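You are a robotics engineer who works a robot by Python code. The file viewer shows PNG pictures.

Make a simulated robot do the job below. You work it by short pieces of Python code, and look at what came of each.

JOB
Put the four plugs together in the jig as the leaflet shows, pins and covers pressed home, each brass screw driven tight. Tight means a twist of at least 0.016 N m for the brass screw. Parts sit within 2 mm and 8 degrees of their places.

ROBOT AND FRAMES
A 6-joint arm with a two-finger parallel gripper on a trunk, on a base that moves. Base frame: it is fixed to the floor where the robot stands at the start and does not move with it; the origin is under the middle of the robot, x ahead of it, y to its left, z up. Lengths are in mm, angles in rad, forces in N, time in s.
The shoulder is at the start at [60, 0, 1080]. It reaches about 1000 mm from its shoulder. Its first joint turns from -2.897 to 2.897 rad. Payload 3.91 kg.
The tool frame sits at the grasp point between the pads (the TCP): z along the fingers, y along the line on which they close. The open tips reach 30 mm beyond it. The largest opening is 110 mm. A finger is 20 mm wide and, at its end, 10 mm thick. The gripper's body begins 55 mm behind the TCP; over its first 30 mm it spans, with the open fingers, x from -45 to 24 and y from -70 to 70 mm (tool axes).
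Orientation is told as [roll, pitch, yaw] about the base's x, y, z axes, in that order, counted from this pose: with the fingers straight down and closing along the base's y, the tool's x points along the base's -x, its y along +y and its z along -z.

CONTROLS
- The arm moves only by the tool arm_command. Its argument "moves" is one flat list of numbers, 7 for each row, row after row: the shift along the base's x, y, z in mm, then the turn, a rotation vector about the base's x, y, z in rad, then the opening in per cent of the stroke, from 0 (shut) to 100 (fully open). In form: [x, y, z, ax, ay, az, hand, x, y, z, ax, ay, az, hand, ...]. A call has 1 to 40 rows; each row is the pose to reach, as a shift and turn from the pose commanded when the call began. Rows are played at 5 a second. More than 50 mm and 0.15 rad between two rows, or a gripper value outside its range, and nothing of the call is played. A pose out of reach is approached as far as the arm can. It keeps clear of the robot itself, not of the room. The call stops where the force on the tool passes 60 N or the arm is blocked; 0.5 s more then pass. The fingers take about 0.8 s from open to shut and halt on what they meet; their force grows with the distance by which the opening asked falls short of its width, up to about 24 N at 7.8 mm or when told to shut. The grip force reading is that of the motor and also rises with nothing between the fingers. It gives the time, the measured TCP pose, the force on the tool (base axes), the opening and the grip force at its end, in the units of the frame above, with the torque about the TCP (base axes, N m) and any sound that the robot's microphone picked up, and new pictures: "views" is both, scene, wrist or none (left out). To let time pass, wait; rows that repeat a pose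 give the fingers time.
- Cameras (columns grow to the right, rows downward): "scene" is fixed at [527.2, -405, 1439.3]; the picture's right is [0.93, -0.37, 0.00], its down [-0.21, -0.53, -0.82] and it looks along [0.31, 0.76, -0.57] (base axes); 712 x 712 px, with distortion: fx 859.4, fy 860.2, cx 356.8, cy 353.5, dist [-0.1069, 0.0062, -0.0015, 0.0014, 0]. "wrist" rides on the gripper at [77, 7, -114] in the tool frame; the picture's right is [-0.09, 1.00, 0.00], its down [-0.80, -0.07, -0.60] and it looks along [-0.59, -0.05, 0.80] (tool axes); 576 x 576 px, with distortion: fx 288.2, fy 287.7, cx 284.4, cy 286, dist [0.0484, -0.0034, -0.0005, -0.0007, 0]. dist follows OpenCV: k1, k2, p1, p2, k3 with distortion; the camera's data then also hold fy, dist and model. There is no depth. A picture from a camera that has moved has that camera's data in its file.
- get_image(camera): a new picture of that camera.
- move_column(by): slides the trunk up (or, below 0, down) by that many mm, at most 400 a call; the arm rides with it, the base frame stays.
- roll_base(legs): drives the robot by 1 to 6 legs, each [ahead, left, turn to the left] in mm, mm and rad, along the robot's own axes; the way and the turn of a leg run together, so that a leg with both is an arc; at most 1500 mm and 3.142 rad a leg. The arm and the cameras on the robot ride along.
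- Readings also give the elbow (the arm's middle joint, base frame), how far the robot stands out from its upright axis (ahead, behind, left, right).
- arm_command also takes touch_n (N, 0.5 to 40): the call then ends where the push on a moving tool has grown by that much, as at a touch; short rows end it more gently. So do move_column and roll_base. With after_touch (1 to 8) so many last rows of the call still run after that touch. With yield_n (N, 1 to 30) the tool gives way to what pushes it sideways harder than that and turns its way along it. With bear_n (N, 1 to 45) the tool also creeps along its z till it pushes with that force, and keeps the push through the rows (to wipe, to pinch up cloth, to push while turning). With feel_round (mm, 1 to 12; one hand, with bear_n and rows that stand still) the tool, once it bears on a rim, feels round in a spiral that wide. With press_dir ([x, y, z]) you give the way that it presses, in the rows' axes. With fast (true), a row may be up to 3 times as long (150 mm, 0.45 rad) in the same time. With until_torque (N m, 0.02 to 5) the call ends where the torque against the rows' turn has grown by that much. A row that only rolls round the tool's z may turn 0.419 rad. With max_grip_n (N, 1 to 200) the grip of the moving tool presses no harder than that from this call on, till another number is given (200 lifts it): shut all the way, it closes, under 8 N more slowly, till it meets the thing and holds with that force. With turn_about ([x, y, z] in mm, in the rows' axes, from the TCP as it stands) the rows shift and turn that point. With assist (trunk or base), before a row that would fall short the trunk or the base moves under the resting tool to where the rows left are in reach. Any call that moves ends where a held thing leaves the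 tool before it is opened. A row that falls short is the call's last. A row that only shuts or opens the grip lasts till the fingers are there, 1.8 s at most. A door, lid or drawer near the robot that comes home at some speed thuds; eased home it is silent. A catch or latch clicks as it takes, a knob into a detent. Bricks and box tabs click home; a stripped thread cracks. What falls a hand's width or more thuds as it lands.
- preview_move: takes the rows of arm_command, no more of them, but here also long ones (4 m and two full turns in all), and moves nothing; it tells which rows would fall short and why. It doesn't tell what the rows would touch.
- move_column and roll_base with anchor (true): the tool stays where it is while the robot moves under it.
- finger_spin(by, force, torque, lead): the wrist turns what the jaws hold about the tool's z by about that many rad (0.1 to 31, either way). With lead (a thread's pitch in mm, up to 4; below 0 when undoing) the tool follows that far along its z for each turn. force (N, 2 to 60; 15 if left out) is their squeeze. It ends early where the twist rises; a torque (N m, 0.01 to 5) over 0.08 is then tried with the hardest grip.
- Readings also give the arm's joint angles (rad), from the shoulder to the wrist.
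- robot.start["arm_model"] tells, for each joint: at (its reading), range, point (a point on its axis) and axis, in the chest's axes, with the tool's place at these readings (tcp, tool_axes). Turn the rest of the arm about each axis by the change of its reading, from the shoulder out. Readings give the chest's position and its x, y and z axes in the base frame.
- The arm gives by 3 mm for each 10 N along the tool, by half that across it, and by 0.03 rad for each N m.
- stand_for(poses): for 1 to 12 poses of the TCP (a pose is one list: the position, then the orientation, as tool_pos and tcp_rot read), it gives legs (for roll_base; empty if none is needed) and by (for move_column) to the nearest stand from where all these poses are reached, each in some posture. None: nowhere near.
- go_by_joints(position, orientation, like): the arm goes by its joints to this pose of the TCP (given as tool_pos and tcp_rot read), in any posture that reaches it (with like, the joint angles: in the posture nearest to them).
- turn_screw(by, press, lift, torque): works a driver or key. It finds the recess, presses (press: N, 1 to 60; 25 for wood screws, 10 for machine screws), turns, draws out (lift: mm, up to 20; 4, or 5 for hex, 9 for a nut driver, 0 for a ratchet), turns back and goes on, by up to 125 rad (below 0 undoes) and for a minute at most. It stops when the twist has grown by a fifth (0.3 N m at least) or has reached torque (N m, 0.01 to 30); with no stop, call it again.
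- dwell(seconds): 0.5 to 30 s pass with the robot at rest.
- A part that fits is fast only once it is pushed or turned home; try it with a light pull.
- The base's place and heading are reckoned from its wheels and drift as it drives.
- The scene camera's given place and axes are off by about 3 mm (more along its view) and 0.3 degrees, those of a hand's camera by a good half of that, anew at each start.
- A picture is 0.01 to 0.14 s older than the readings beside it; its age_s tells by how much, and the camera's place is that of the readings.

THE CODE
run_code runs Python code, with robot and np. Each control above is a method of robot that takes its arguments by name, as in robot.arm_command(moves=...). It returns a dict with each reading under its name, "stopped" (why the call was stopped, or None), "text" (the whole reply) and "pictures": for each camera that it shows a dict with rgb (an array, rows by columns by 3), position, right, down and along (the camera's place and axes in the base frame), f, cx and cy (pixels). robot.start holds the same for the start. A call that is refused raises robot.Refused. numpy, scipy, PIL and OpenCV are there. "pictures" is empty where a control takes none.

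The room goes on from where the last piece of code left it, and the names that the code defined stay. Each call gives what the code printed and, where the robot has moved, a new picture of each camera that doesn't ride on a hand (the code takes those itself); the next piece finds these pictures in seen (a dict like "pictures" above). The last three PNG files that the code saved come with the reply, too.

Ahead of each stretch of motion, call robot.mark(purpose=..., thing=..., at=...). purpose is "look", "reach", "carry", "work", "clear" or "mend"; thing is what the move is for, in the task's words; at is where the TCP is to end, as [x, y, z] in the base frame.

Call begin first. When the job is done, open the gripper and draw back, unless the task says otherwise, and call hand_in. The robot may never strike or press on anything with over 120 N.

Request:
begin()

```text
The code runs in /workdir/runs/start0.
time: 0.0
tool_pos: [504.8, -71.0, 1025.8]
tcp_rot: [-0.002, 0.002, 0.001]
ft_force: [-0.2, 0.8, 0.7]
torque: [0.01, 0.02, 0.02]
width: 110.2
grip_force: 0.1
joint angles: [0.012, 0.529, 0.0, 1.639, 0.0, 0.972, -0.012]
elbow: [232.1, -1.8, 1475.8]
trunk travel left (down, up): [-495.0, 45.0]
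robot x, y, heading: [-3.3, -0.8, -0.003]
stands out: [549.0, 280.0, 280.0, 280.0]
chest position: [1.1, -1.8, 1080.3]
chest axes: [[1.0, 0.0, -0.001], [0.0, 1.0, 0.0001], [0.001, -0.0001, 1.0]]
at 0 s; pictures: scene
```

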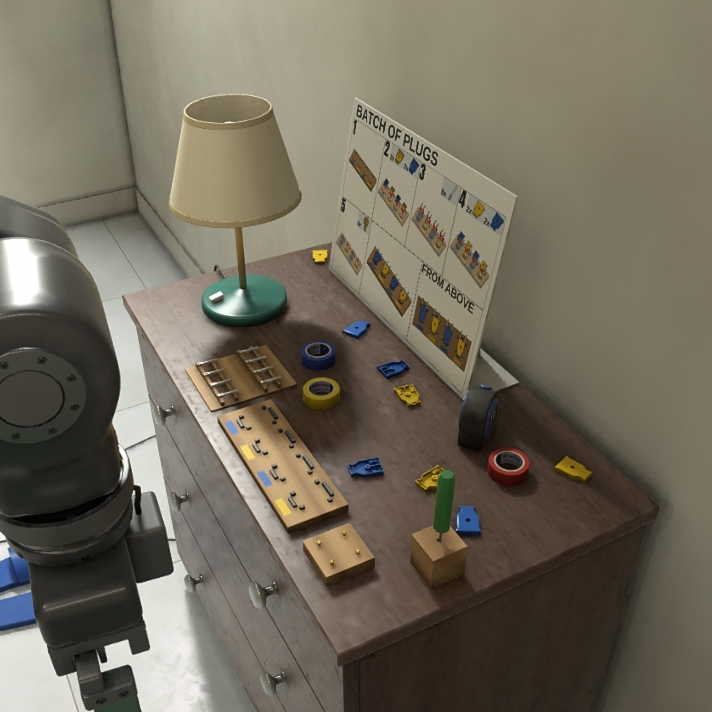

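```python
import json
print({k:(v if k not in('pictures',) else list(v)) for k,v in robot.start.items()})
p=robot.start['pictures']['scene']
print({k:v for k,v in p.items() if k!='rgb'})
from PIL import Image
import cv2
r=robot.get_image(camera='wrist')
w=r['pictures']['wrist']
print({k:v for k,v in w.items() if k!='rgb'})
Image.fromarray(w['rgb']).resize((1152,1152),Image.LANCZOS).save('w.png')
im=Image.fromarray(p['rgb'])
im.crop((320,80,540,410)).resize((880,1320),Image.LANCZOS).save('a.png')
im.crop((170,300,610,610)).resize((1320,930),Image.LANCZOS).save('b.png')
```

```text
{'stopped': None, 'text': 'time: 0.0\ntool_pos: [504.8, -71.0, 1025.8]\ntcp_rot: [-0.002, 0.002, 0.001]\nft_force: [-0.2, 0.8, 0.7]\ntorque: [0.01, 0.02, 0.02]\nwidth: 110.2\ngrip_force: 0.1\njoint angles: [0.012, 0.529, 0.0, 1.639, 0.0, 0.972, -0.012]\nelbow: [232.1, -1.8, 1475.8]\ntrunk travel left (down, up): [-495.0, 45.0]\nrobot x, y, heading: [-3.3, -0.8, -0.003]\nstands out: [549.0, 280.0, 280.0, 280.0]\nchest position: [1.1, -1.8, 1080.3]\nchest axes: [[1.0, 0.0, -0.001], [0.0, 1.0, 0.0001], [0.001, -0.0001, 1.0]]', 'time': 0.0, 'tool_pos': [504.8, -71.0, 1025.8], 'tcp_rot': [-0.002, 0.002, 0.001], 'ft_force': [-0.2, 0.8, 0.7], 'torque': [0.01, 0.02, 0.02], 'width': 110.2, 'grip_force': 0.1, 'joint angles': [0.012, 0.529, 0.0, 1.639, 0.0, 0.972, -0.012], 'elbow': [232.1, -1.8, 1475.8], 'trunk travel left (down, up)': [-495.0, 45.0], 'robot x, y, heading': [-3.3, -0.8, -0.003], 'stands out': [549.0, 280.0, 280.0, 280.0], 'chest position': [1.1, -1.8, 1080.3], 'chest axes': [[1.0, 0.0, -0.001], [0.0, 1.0, 0.0001], [0.001, -0.0001, 1.0]], 'pictures': ['scene', 'wrist'], 'arm_model': {'at': [0.01257, 0.52953, 0.0, 1.63921, 0.0, 0.97267, -0.01274], 'range': [[-2.86234, 2.86234], [-1.46608, 2.05949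], [0.0, 0.0], [0.03491, 2.6529], [-2.86234, 2.86234], [-2.00713, 2.00713], [-3.00197, 3.00197]], 'point': [[59.1, 0.1, -179.8], [58.9, 0.1, 0.2], [124.0, -0.7, 111.6], [232.6, -2.1, 396.7], [299.7, -2.9, 290.6], [501.3, -70.6, 153.0], [501.4, -70.6, 83.0]], 'axis': [[0.001, -0.0001, -1.0], [0.0126, 0.9999, -0.0001], [0.0, 0.0, 0.0], [0.0126, 0.9999, -0.0001], [0.8269, -0.0105, -0.5622], [0.0126, 0.9999, -0.0001], [0.001, -0.0001, -1.0]], 'slides': [False, False, False, False, False, False, False], 'tcp': [501.6, -70.6, -52.0], 'tool_axes': [[-1.0, -0.0001, -0.001], [-0.0001, 1.0, -0.0001], [0.001, -0.0001, -1.0]]}}
{'position': array([ 527.2, -405. , 1439.3]), 'right': array([ 0.9273, -0.3742,  0.    ]), 'down': array([-0.2149, -0.5324, -0.8188]), 'along': array([ 0.3064,  0.7593, -0.5741]), 'f': 859.4, 'cx': 356.8, 'cy': 353.5, 'fy': 860.2, 'dist': array([-0.1069,  0.0062, -0.0015,  0.0014,  0.    ]), 'model': 'radial', 'age_s': 0.106}
{'position': array([ 425.5,  -65.3, 1141.2]), 'right': array([0.0886, 0.996 , 0.0017]), 'down': array([ 0.8018, -0.0722,  0.5933]), 'along': array([ 0.5911, -0.0512, -0.805 ]), 'f': 288.2, 'cx': 284.4, 'cy': 286.0, 'fy': 287.7, 'dist': array([ 0.0484, -0.0034, -0.0005, -0.0007,  0.    ]), 'model': 'radial', 'age_s': 0.095}
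at 0 s; pictures: w.png, a.png, b.png
```

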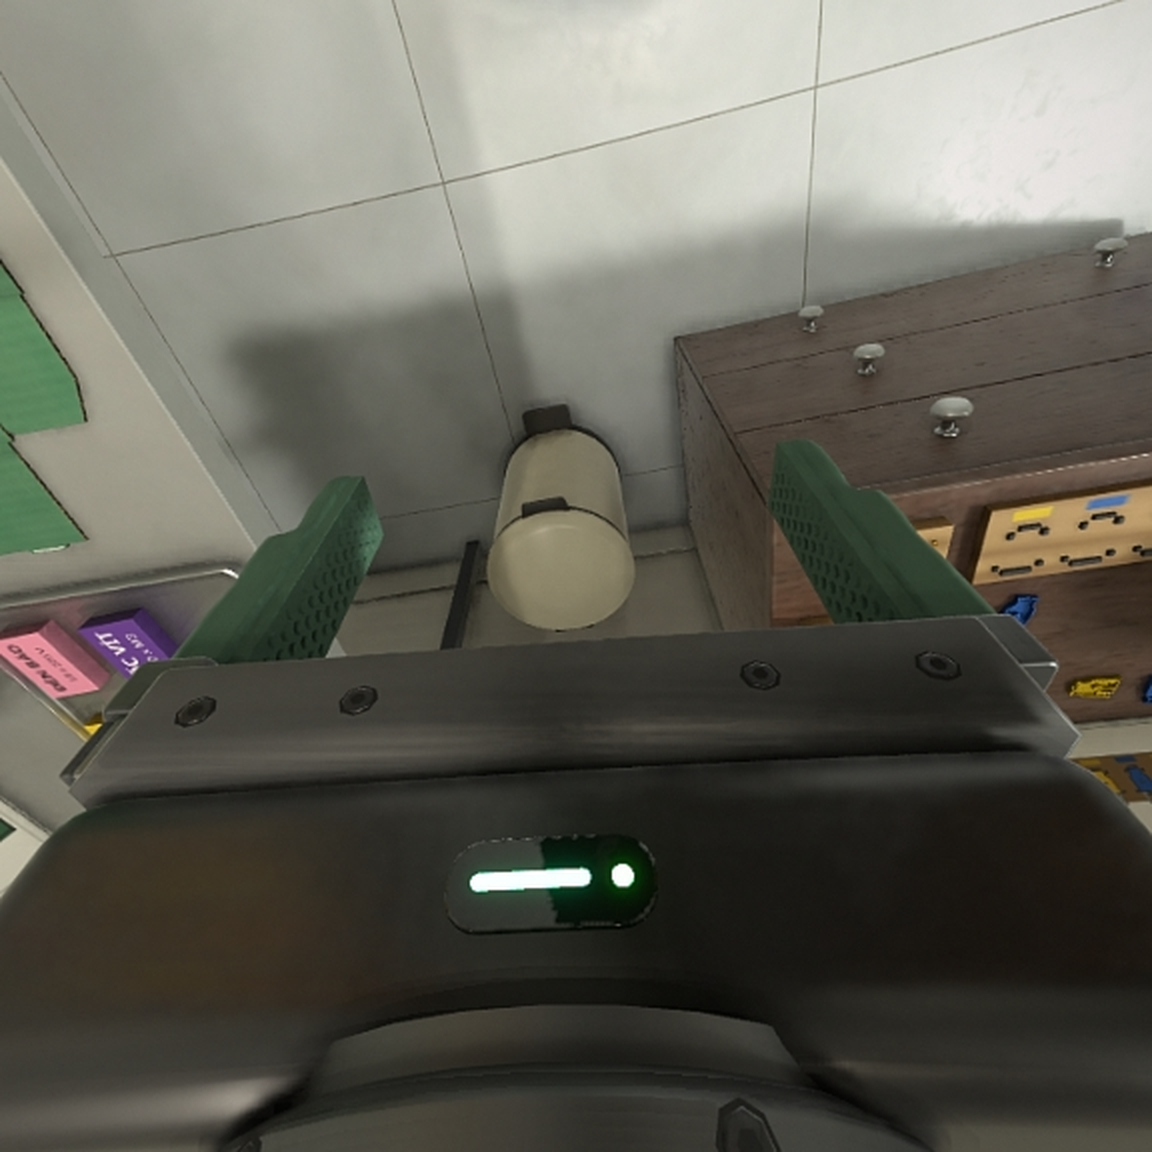

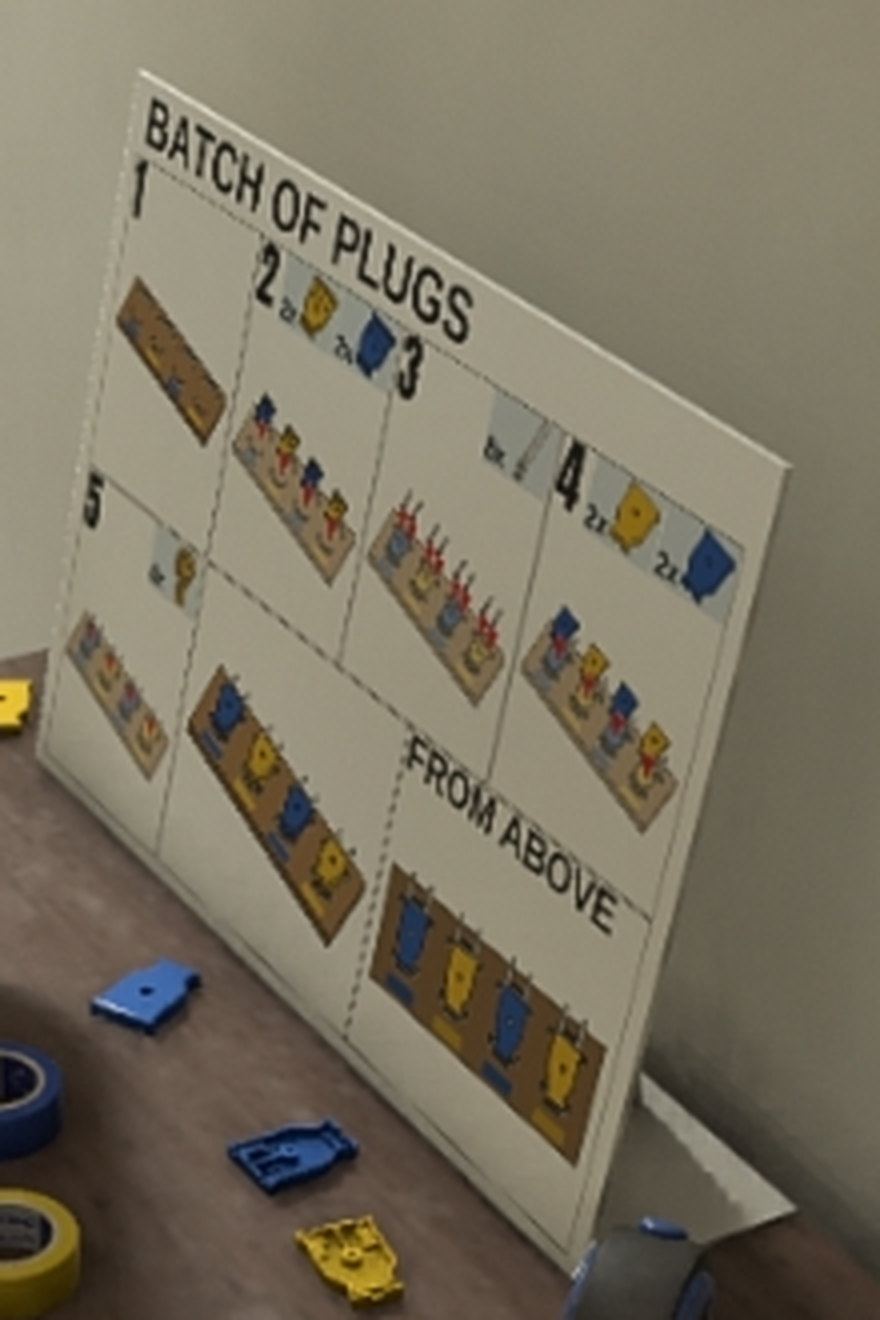

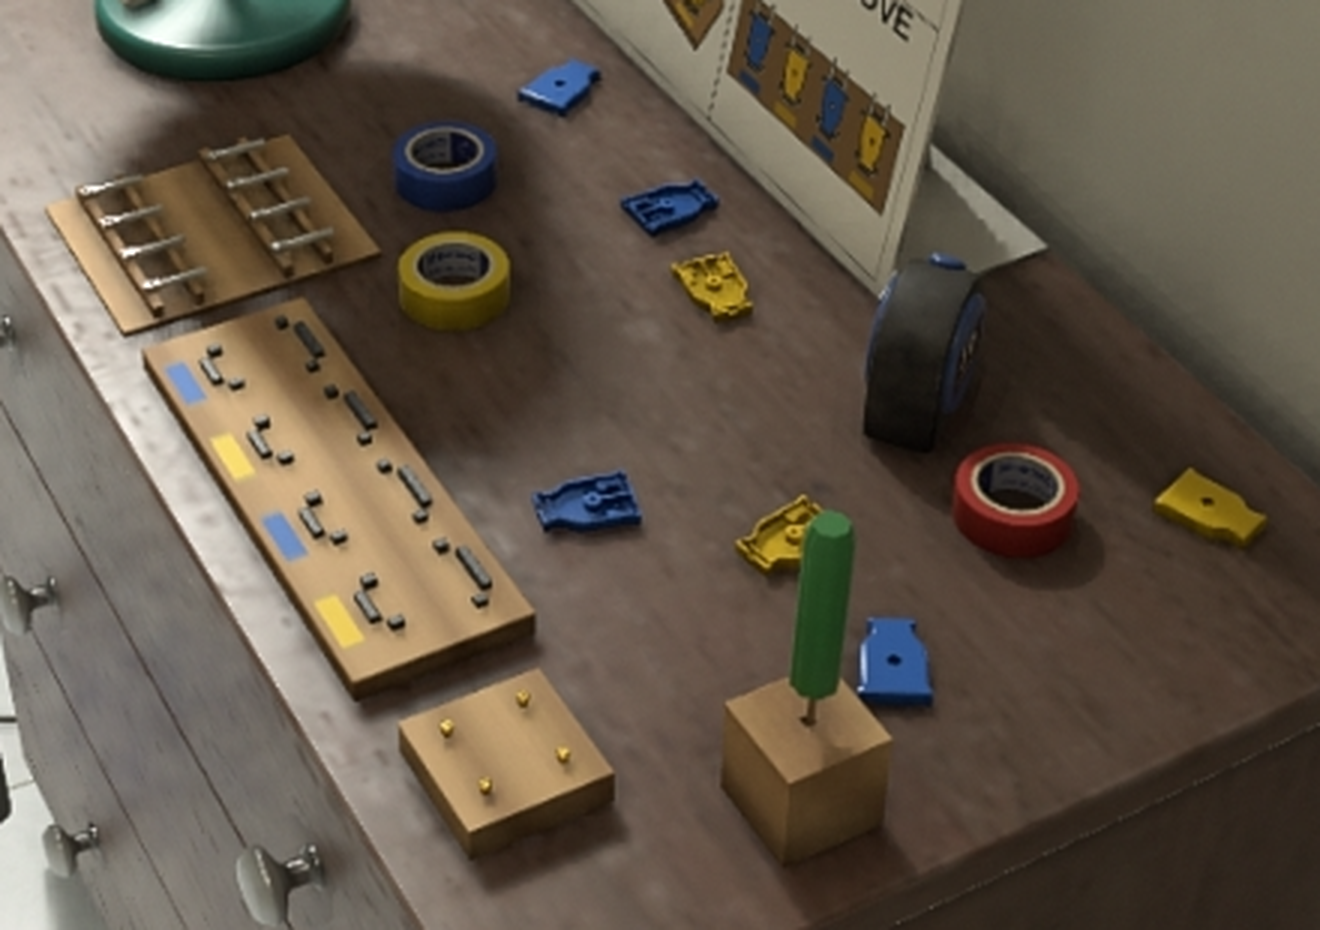

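```python
from scipy.spatial.transform import Rotation as Rot
def K_of(c): return np.array([[c['f'],0,c['cx']],[0,c['fy'],c['cy']],[0,0,1.]])
def R_of(c): return np.array([c['right'],c['down'],c['along']],float)
def ray(c,uv):
    n=cv2.undistortPointsIter(np.array([[uv]],float),K_of(c),np.array(c['dist'],float),None,None,(3,50,1e-9))[0,0]
    d=R_of(c).T@np.array([n[0],n[1],1.]); return d/np.linalg.norm(d)
def onz(c,uv,z):
    d=ray(c,uv); o=np.array(c['position'],float); return o+d*(z-o[2])/d[2]
def proj(c,P):
    P=np.asarray(P,float); sh=P.shape
    Q=(P.reshape(-1,3)-np.array(c['position']))@R_of(c).T
    x=Q[:,0]/Q[:,2]; y=Q[:,1]/Q[:,2]; k1,k2,p1,p2,k3=c['dist']
    r2=x*x+y*y; g=1+k1*r2+k2*r2*r2+k3*r2**3
    xd=x*g+2*p1*x*y+p2*(r2+2*x*x); yd=y*g+p1*(r2+2*y*y)+2*p2*x*y
    uv=np.stack([c['f']*xd+c['cx'],c['fy']*yd+c['cy']],1)
    uv[(Q[:,2]<=0)|(r2>4)]=-1e4
    return uv.reshape(sh[:-1]+(2,))
def tri(obs):
    A=np.zeros((3,3));b=np.zeros(3)
    for c,uv in obs:
        d=ray(c,uv);M=np.eye(3)-np.outer(d,d);A+=M;b+=M@np.array(c['position'])
    P=np.linalg.solve(A,b)
    return P,[np.round(proj(c,P)-np.array(uv),1) for c,uv in obs]
def warp(c,O,U,V,nu,nv):
    uu,vv=np.meshgrid(np.arange(nu),np.arange(nv))
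    P=np.array(O)+uu[...,None]*np.array(U)+vv[...,None]*np.array(V)
    m=proj(c,P).astype(np.float32)
    return cv2.remap(c['rgb'],m[...,0],m[...,1],cv2.INTER_CUBIC)
def top(c,x0,x1,y0,y1,z,s=2,grid=20):
    # picture: up = +x, left = +y
    nu=int((y1-y0)*s);nv=int((x1-x0)*s)
    im=warp(c,[x1,y1,z],[0,-1/s,0],[-1/s,0,0],nu,nv).copy()
    if grid:
        for y in np.arange(np.ceil(y0/grid)*grid,y1,grid):
            u=int(round((y1-y)*s)); cv2.line(im,(u,0),(u,8),(255,255,255),1); cv2.putText(im,str(int(y)),(u-10,20),0,0.35,(255,255,255),1)
        for x in np.arange(np.ceil(x0/grid)*grid,x1,grid):
            v=int(round((x1-x)*s)); cv2.line(im,(0,v),(8,v),(255,255,255),1); cv2.putText(im,str(int(x)),(10,v+4),0,0.35,(255,255,255),1)
    return im
def save(im,n): Image.fromarray(im).save(n)
def crop(c,x0,y0,x1,y1,s,n=None):
    im=cv2.resize(c['rgb'][y0:y1,x0:x1],None,fx=s,fy=s,interpolation=cv2.INTER_CUBIC)
    if n: save(im,n)
    return im
S0=robot.start['pictures']['scene'];W0=w
print(tri([(S0,(283,507)),(W0,(1032/2-.25,514/2-.25))]))
print(tri([(S0,(264.5,478.5)),(W0,(1107/2-.25,503/2-.25))]))
print(tri([(S0,(407.5,395)),(W0,(1095/2-.25,688/2-.25))]))
crop(W0,440,200,576,420,6,'w.png')
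```

```text
(array([718.60109118, 304.57921826, 705.58237098]), [array([-0.1, -0.7]), array([-0.6, -0.2])])
(array([711.99582085, 357.75858567, 707.78003161]), [array([-0.1, -0.8]), array([-0.8, -0.2])])
(array([947.31640586, 447.92345695, 705.04713253]), [array([-0.2, -0.7]), array([-0.7, -0.2])])
at 0 s; pictures: w.png
```

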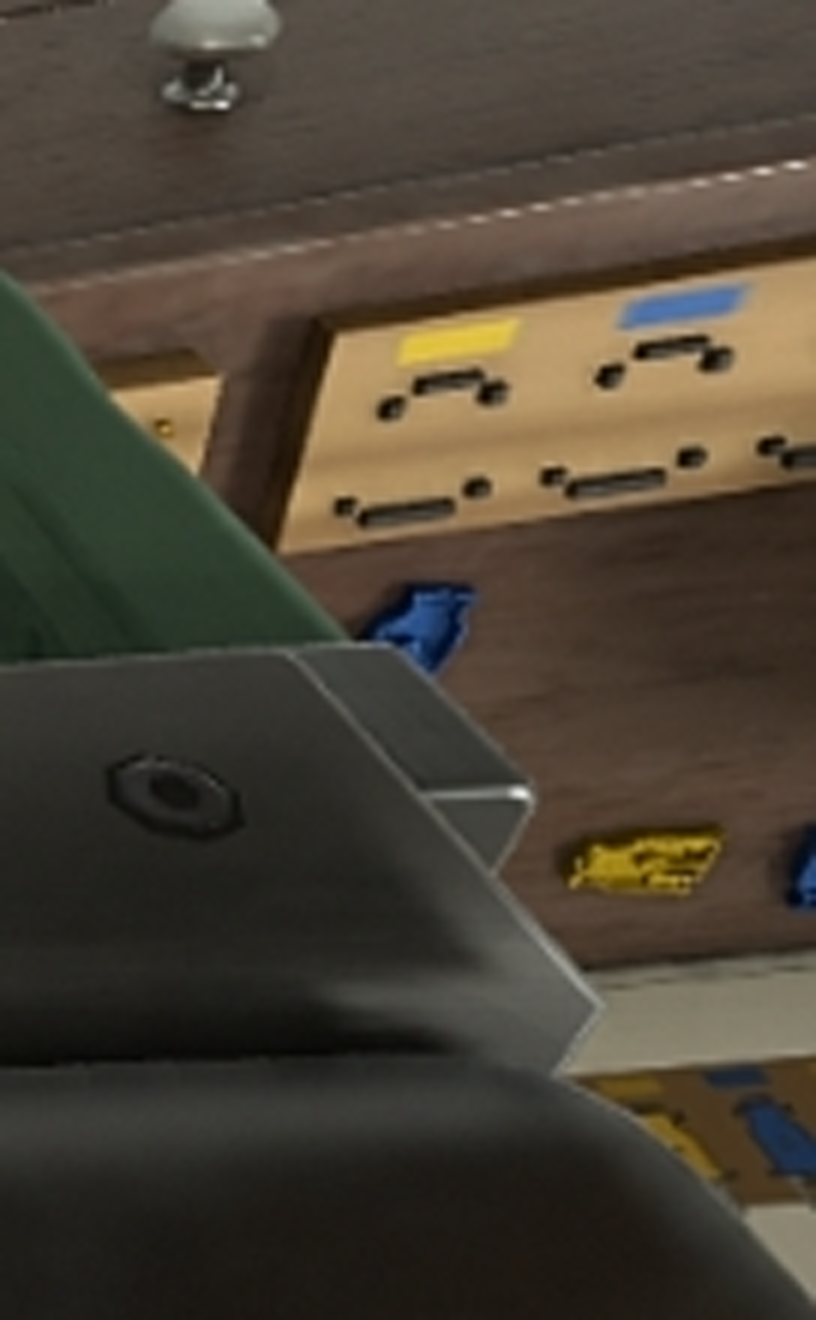

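```python
save(top(S0,620,1220,50,1000,700,s=1.5,grid=50),'a.png')
# leaflet
for uv in [(329.5,271),(464,399)]:
    print(onz(S0,uv,697))
src=np.float32([[355.5,97.5],[517,196],[464,399],[329.5,271]])
und=cv2.undistortPoints(src[:,None],K_of(S0),S0['dist'],P=K_of(S0))[:,0]
U=cv2.undistort(S0['rgb'],K_of(S0),S0['dist'])
H=cv2.getPerspectiveTransform(und,np.float32([[0,0],[1500,0],[1500,1060],[0,1060]]))
save(cv2.warpPerspective(U,H,(1500,1060),flags=cv2.INTER_CUBIC),'b.png')
```

```text
[972.9117027  826.84401604 697.        ]
[1021.08706823  417.6158489   697.        ]
at 0 s; pictures: a.png, b.png
```

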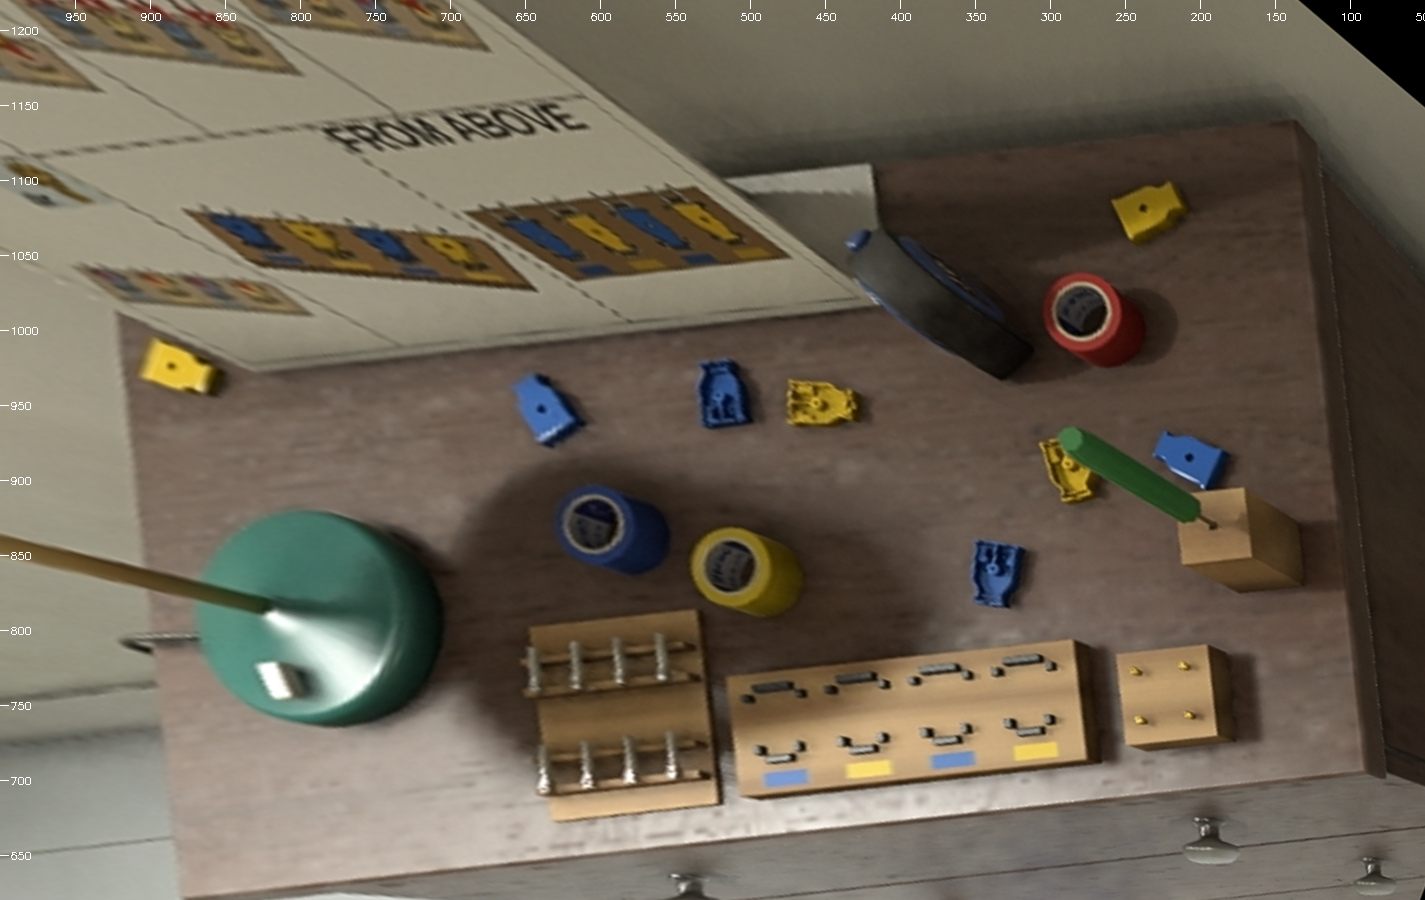

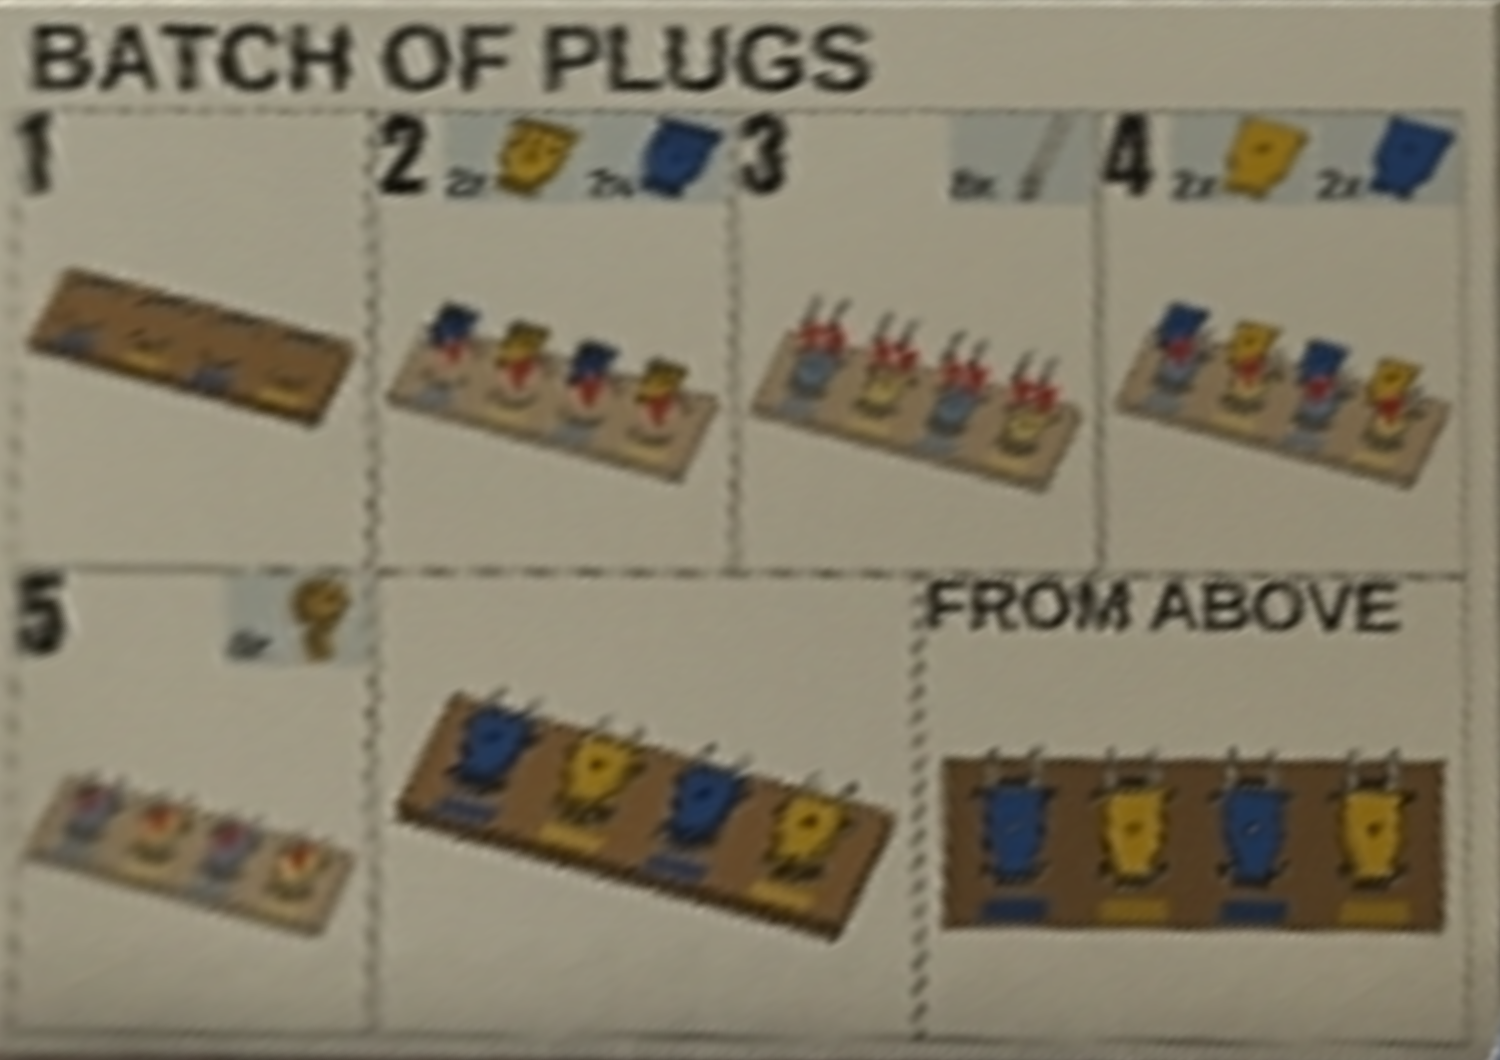

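```python
for uv in [(15,590),(30,620),(28,560),(0,545),(160,436),(130,446),(135,212),(70,226)]:
    print(uv,onz(S0,uv,0).round())
print('lamp base',[onz(S0,uv,712).round() for uv in [(201,303),(288,297),(245,320)]])
L=(onz(S0,(201,303),712)+onz(S0,(288,297),712))/2
print(L)
for z in range(700,1200,50): print(z,proj(S0,[L[0],L[1],z]).round())
print('corners',[onz(S0,uv,697).round() for uv in [(123,296),(338,655),(659,506)]])
save(top(S0,-200,1400,-200,2200,0,s=0.5,grid=200),'a.png')
crop(S0,0,380,260,712,4,'b.png')
```

```text
(15, 590) [287. 955.   0.]
(30, 620) [311. 862.   0.]
(28, 560) [ 322. 1033.    0.]
(0, 545) [ 265. 1101.    0.]
(160, 436) [ 685. 1345.    0.]
(130, 446) [ 605. 1334.    0.]
(135, 212) [ 856. 2701.    0.]
(70, 226) [ 605. 2678.   -0.]
lamp base [array([735., 783., 712.]), array([871., 747., 712.]), array([787., 707., 712.])]
[803.13471608 765.03790617 712.        ]
700 [245. 306.]
750 [243. 280.]
800 [241. 252.]
850 [238. 223.]
900 [236. 193.]
950 [233. 162.]
1000 [230. 129.]
1050 [228.  95.]
1100 [225.  60.]
1150 [222.  23.]
corners [array([622., 879., 697.]), array([707.,  91., 697.]), array([1143.,  139.,  697.])]
at 0 s; pictures: a.png, b.png
```

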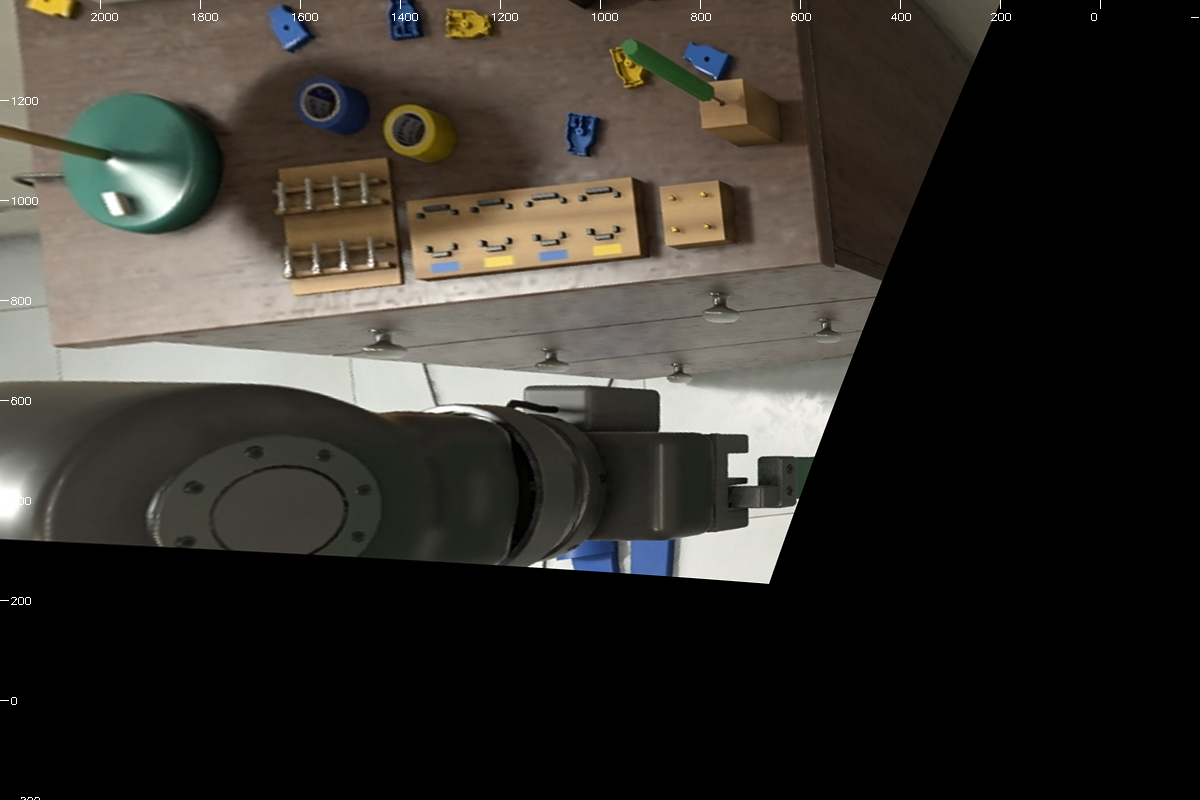

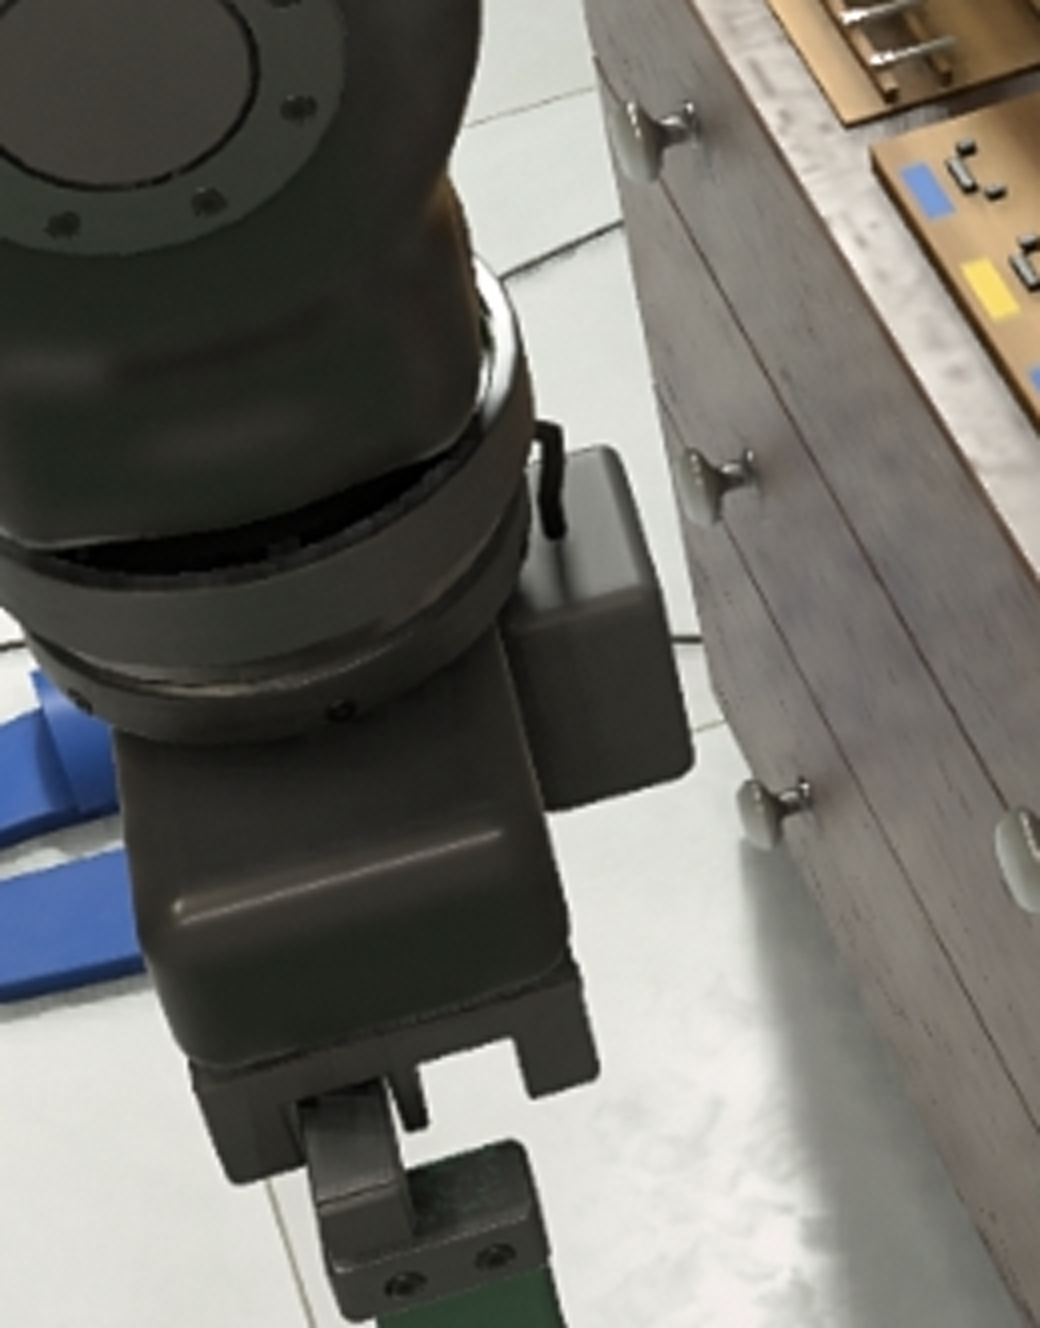

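```python
poses=[[740,390,740,0,0,.11],[1080,235,728,0,0,.11],[950,640,728,0,0,.4],[770,630,740,0,0,.11],[850,160,850,0,0,.11]]
print(robot.stand_for(poses=poses)['text'])
print(robot.stand_for(poses=[[975,880,728,0,0,1.3]])['text'])
im=S0['rgb'].copy(); 
crop(S0,150,80,330,340,5,'a.png')
```

```text
legs: [[375.0, 150.0, 0.0]]
by: -100.0
legs: [[375.0, 450.0, 0.0]]
by: -100.0
at 0 s; pictures: scene, a.png
```

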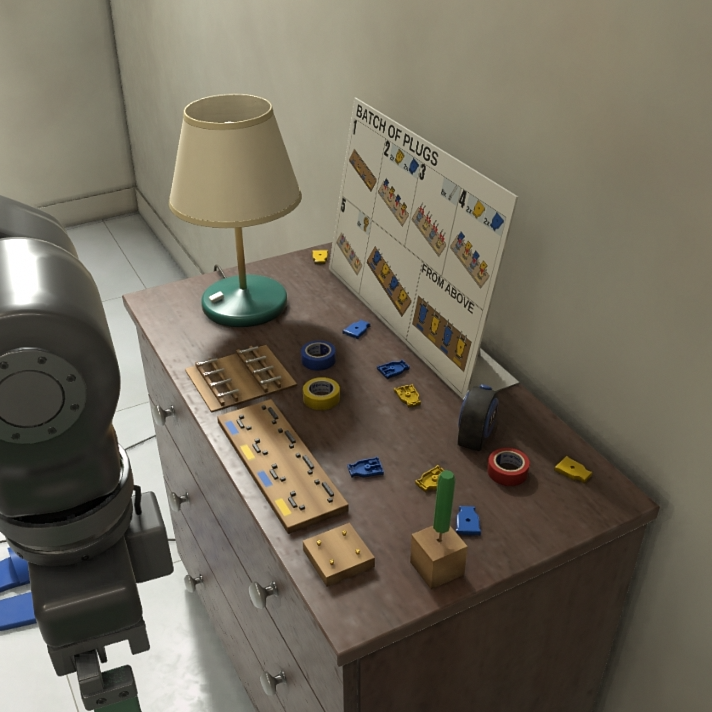

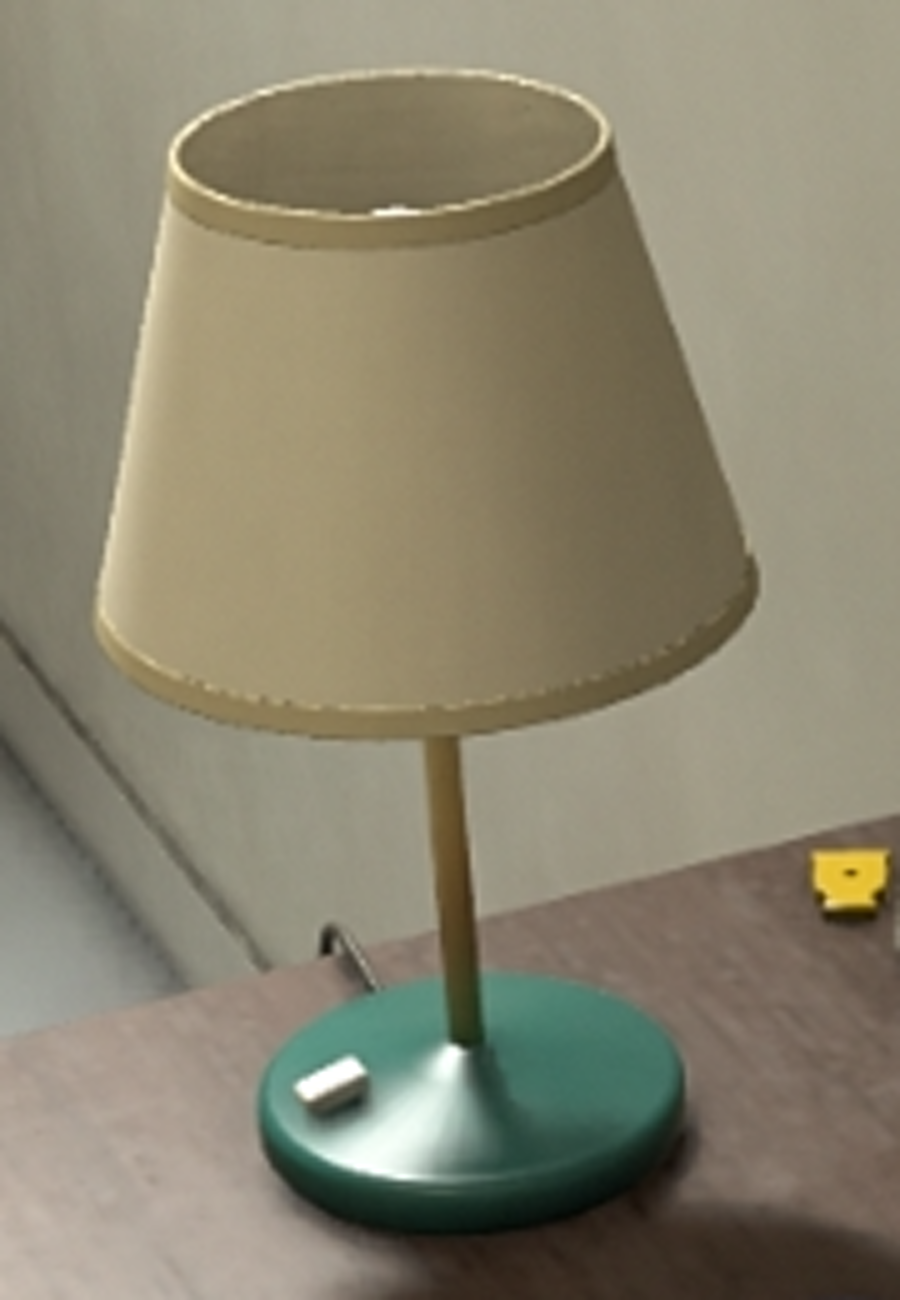

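```python
from scipy.optimize import least_squares
cc=lambda pts:[(x/5+149.6,y/5+79.6) for x,y in pts]
pb=cc([(275,1180),(350,1220),(450,1235),(560,1218),(650,1170)])
ps=cc([(96,630),(150,695),(260,732),(380,743),(500,730),(640,690),(730,635),(761,580)])
pt=cc([(168,160),(230,100),(400,68),(550,82),(612,128),(550,187),(380,217),(230,200)])
def res(x):
    r=[]
    for pts,z,rad in[(pb,699,x[2]),(ps,x[3],x[4]),(pt,x[5],x[6])]:
        r+=[np.hypot(*(onz(S0,u,z)[:2]-x[:2]))-rad for u in pts]
    return r
o=least_squares(res,[803,765,70,895,100,1030,62]);print(o.x.round(1),np.round(o.fun,1))
AM=robot.start['arm_model']
def fk(q,chest,axes):
    # returns joint points/axes and tool pose in base frame
    R=np.eye(3);t=np.zeros(3);pts=[];ax=[]
    for i in range(7):
        a=np.array(AM['axis'][i]);p0=np.array(AM['point'][i])
        pts.append(R@p0+t);ax.append(R@a)
        if np.linalg.norm(a)<.5: continue
        Ri=Rot.from_rotvec(a/np.linalg.norm(a)*(q[i]-AM['at'][i])).as_matrix()
        t=t+R@(p0-Ri@p0);R=R@Ri
    C=np.array(axes).T;c=np.array(chest)
    return np.array(pts)@C.T+c,np.array(ax)@C.T,C@(R@np.array(AM['tcp'])+t)+c,C@R@np.array(AM['tool_axes']).T
st=robot.start
print(fk(st['joint angles'],st['chest position'],st['chest axes']))
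```

```text
[ 804.3  777.1   69.9  887.   100.7 1028.2   63.9] [ 0.6 -0.4  0.5 -0.  -0.7 -0.5  0.6  1.1  1.6 -0.9 -2.1 -0.9  1.  -0.4
 -0.6  0.3  0.7 -0.1  1.   0.5 -1.4]
(array([[  60.0202    ,   -1.68202   ,  900.44091   ],
       [  60.00021026,   -1.7000314 , 1080.44111   ],
       [ 125.15304968,   -2.47329037, 1191.81047908],
       [ 233.88789652,   -3.83791763, 1476.85941311],
       [ 300.96077527,   -4.5900653 , 1370.74184108],
       [ 502.56363976,  -72.16268508, 1233.08321026],
       [ 502.6923287 ,  -72.15685537, 1163.08322201]]), array([[ 0.00000000e+00,  0.00000000e+00, -1.00000101e+00],
       [ 1.20299547e-02,  9.99907030e-01, -1.26100000e-05],
       [ 0.00000000e+00,  0.00000000e+00,  0.00000000e+00],
       [ 1.20299547e-02,  9.99907030e-01, -1.26100000e-05],
       [ 8.26760003e-01, -9.97776789e-03, -5.62416257e-01],
       [ 1.20299547e-02,  9.99907030e-01, -1.26100000e-05],
       [ 1.40989891e-03, -1.69627087e-05, -1.00000002e+00]]), array([ 502.94766737,  -72.14565639, 1028.08324763]), array([[-1.00000001e+00,  6.98940533e-05,  1.40989891e-03],
       [ 7.00703480e-05,  1.00000001e+00, -1.69627087e-05],
       [-1.40991011e-03, -1.67640410e-05, -1.00000002e+00]]))
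at 0 s; pictures: none, as the robot has not moved
```

```python
def leg_to(cur,goal):
    th=goal[2]-cur[2]; d=np.array(goal[:2])-np.array(cur[:2])
    a=-(cur[2]+th/2); v=np.array([[np.cos(a),-np.sin(a)],[np.sin(a),np.cos(a)]])@d
    v=v/(np.sinc(th/2/np.pi)); return [float(v[0]),float(v[1]),float(th)]
lg=leg_to(st['robot x, y, heading'],[330,330,0.107]);print(lg)
robot.mark(purpose='reach',thing='plug bases and jig on the chest',at=[843,316,1026])
r=robot.roll_base(legs=[lg]);print(r['text'])
W1=robot.get_image(camera='wrist')['pictures']['wrist'];S1=r['pictures']['scene']
print(S1['position'])
crop(W1,0,0,576,576,2,'w.png')
```

```text
[350.21987127214436, 313.18694342470314, 0.11]
time: 3.1
tool_pos: [836.3, 315.7, 1027.2]
tcp_rot: [0.002, 0.001, 0.115]
ft_force: [0.0, -0.3, 0.6]
torque: [-0.03, 0.04, 0.02]
width: 110.2
grip_force: 0.1
joint angles: [0.012, 0.531, 0.0, 1.639, 0.0, 0.974, -0.012]
elbow: [563.1, 353.8, 1475.6]
trunk travel left (down, up): [-495.0, 45.0]
robot x, y, heading: [328.7, 328.3, 0.116]
stands out: [550.0, 280.0, 280.0, 280.0]
chest position: [329.2, 328.3, 1079.7]
chest axes: [[0.9933, 0.1152, -0.0011], [-0.1152, 0.9933, 0.0001], [0.0011, 0.0001, 1.0]]
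[ 527.2 -405.  1439.3]
at 3 s; pictures: scene, w.png
```

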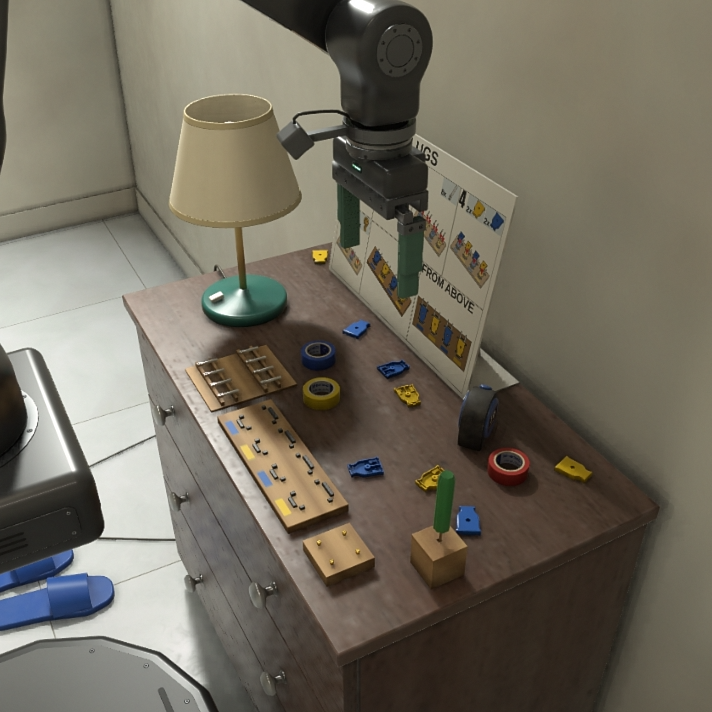

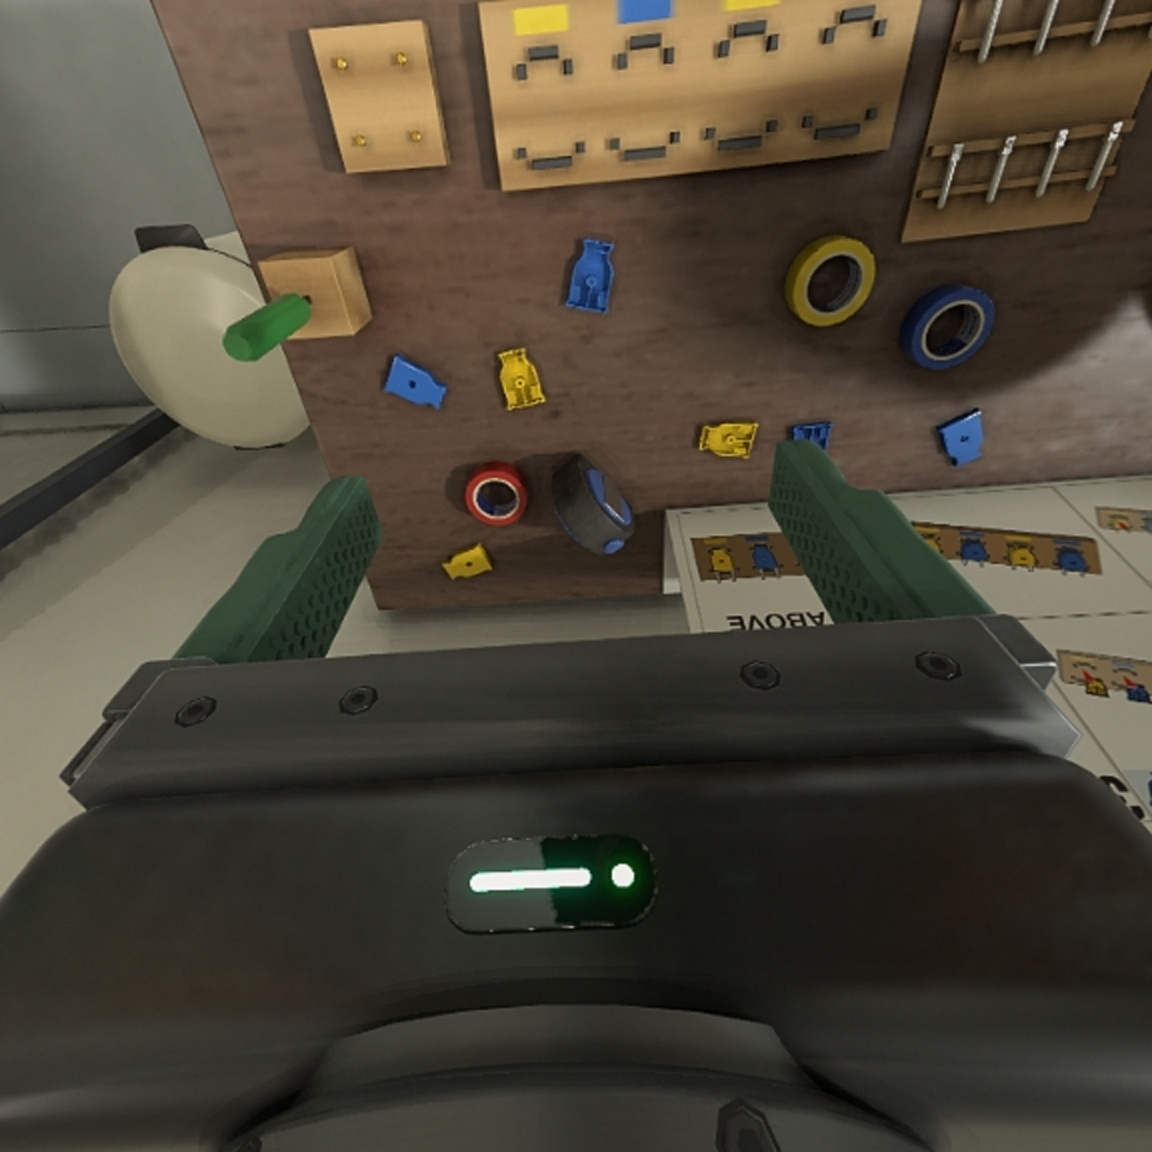

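```python
print([onz(S1,uv,10).round() for uv in [(114,592),(90,612),(50,621),(0,630),(73,556)]])
save(top(W1,690,1120,120,700,700,s=2.5,grid=20),'a.png')
crop(S1,230,0,480,310,4,'b.png')
for a,b in [((283,507),(541,18)),((407.5,395),(729,440)),((366,467),(591,277)),((468,520),(412,384)),((573,468),(469,564)),((356,329),(964,438))]:
    print(tri([(S1,a),(W1,(b[0]/2-.25,b[1]/2-.25))]))
```

```text
[array([489., 866.,  10.]), array([433., 831.,  10.]), array([351., 837.,  10.]), array([251., 849.,  10.]), array([420., 999.,  10.])]
(array([714.89832046, 297.50440537, 712.45528133]), [array([-1.5, -0.1]), array([-0.6,  2.2])])
(array([947.4091721 , 447.5440686 , 704.01619627]), [array([-0.1,  0. ]), array([0., 0.])])
(array([834.75775126, 330.5499019 , 706.56320013]), [array([-1.2,  0.2]), array([-0.3,  1.2])])
(array([910.03142743, 200.50275566, 707.11647522]), [array([-1.2,  0.5]), array([-0.1,  1. ])])
(array([1075.50971736,  230.059394  ,  705.90226602]), [array([-0.7,  0.5]), array([-0. ,  0.5])])
(array([944.14918155, 632.90715851, 701.44797519]), [array([-0.3,  0.1]), array([-0.2,  0.3])])
at 3 s; pictures: a.png, b.png
```

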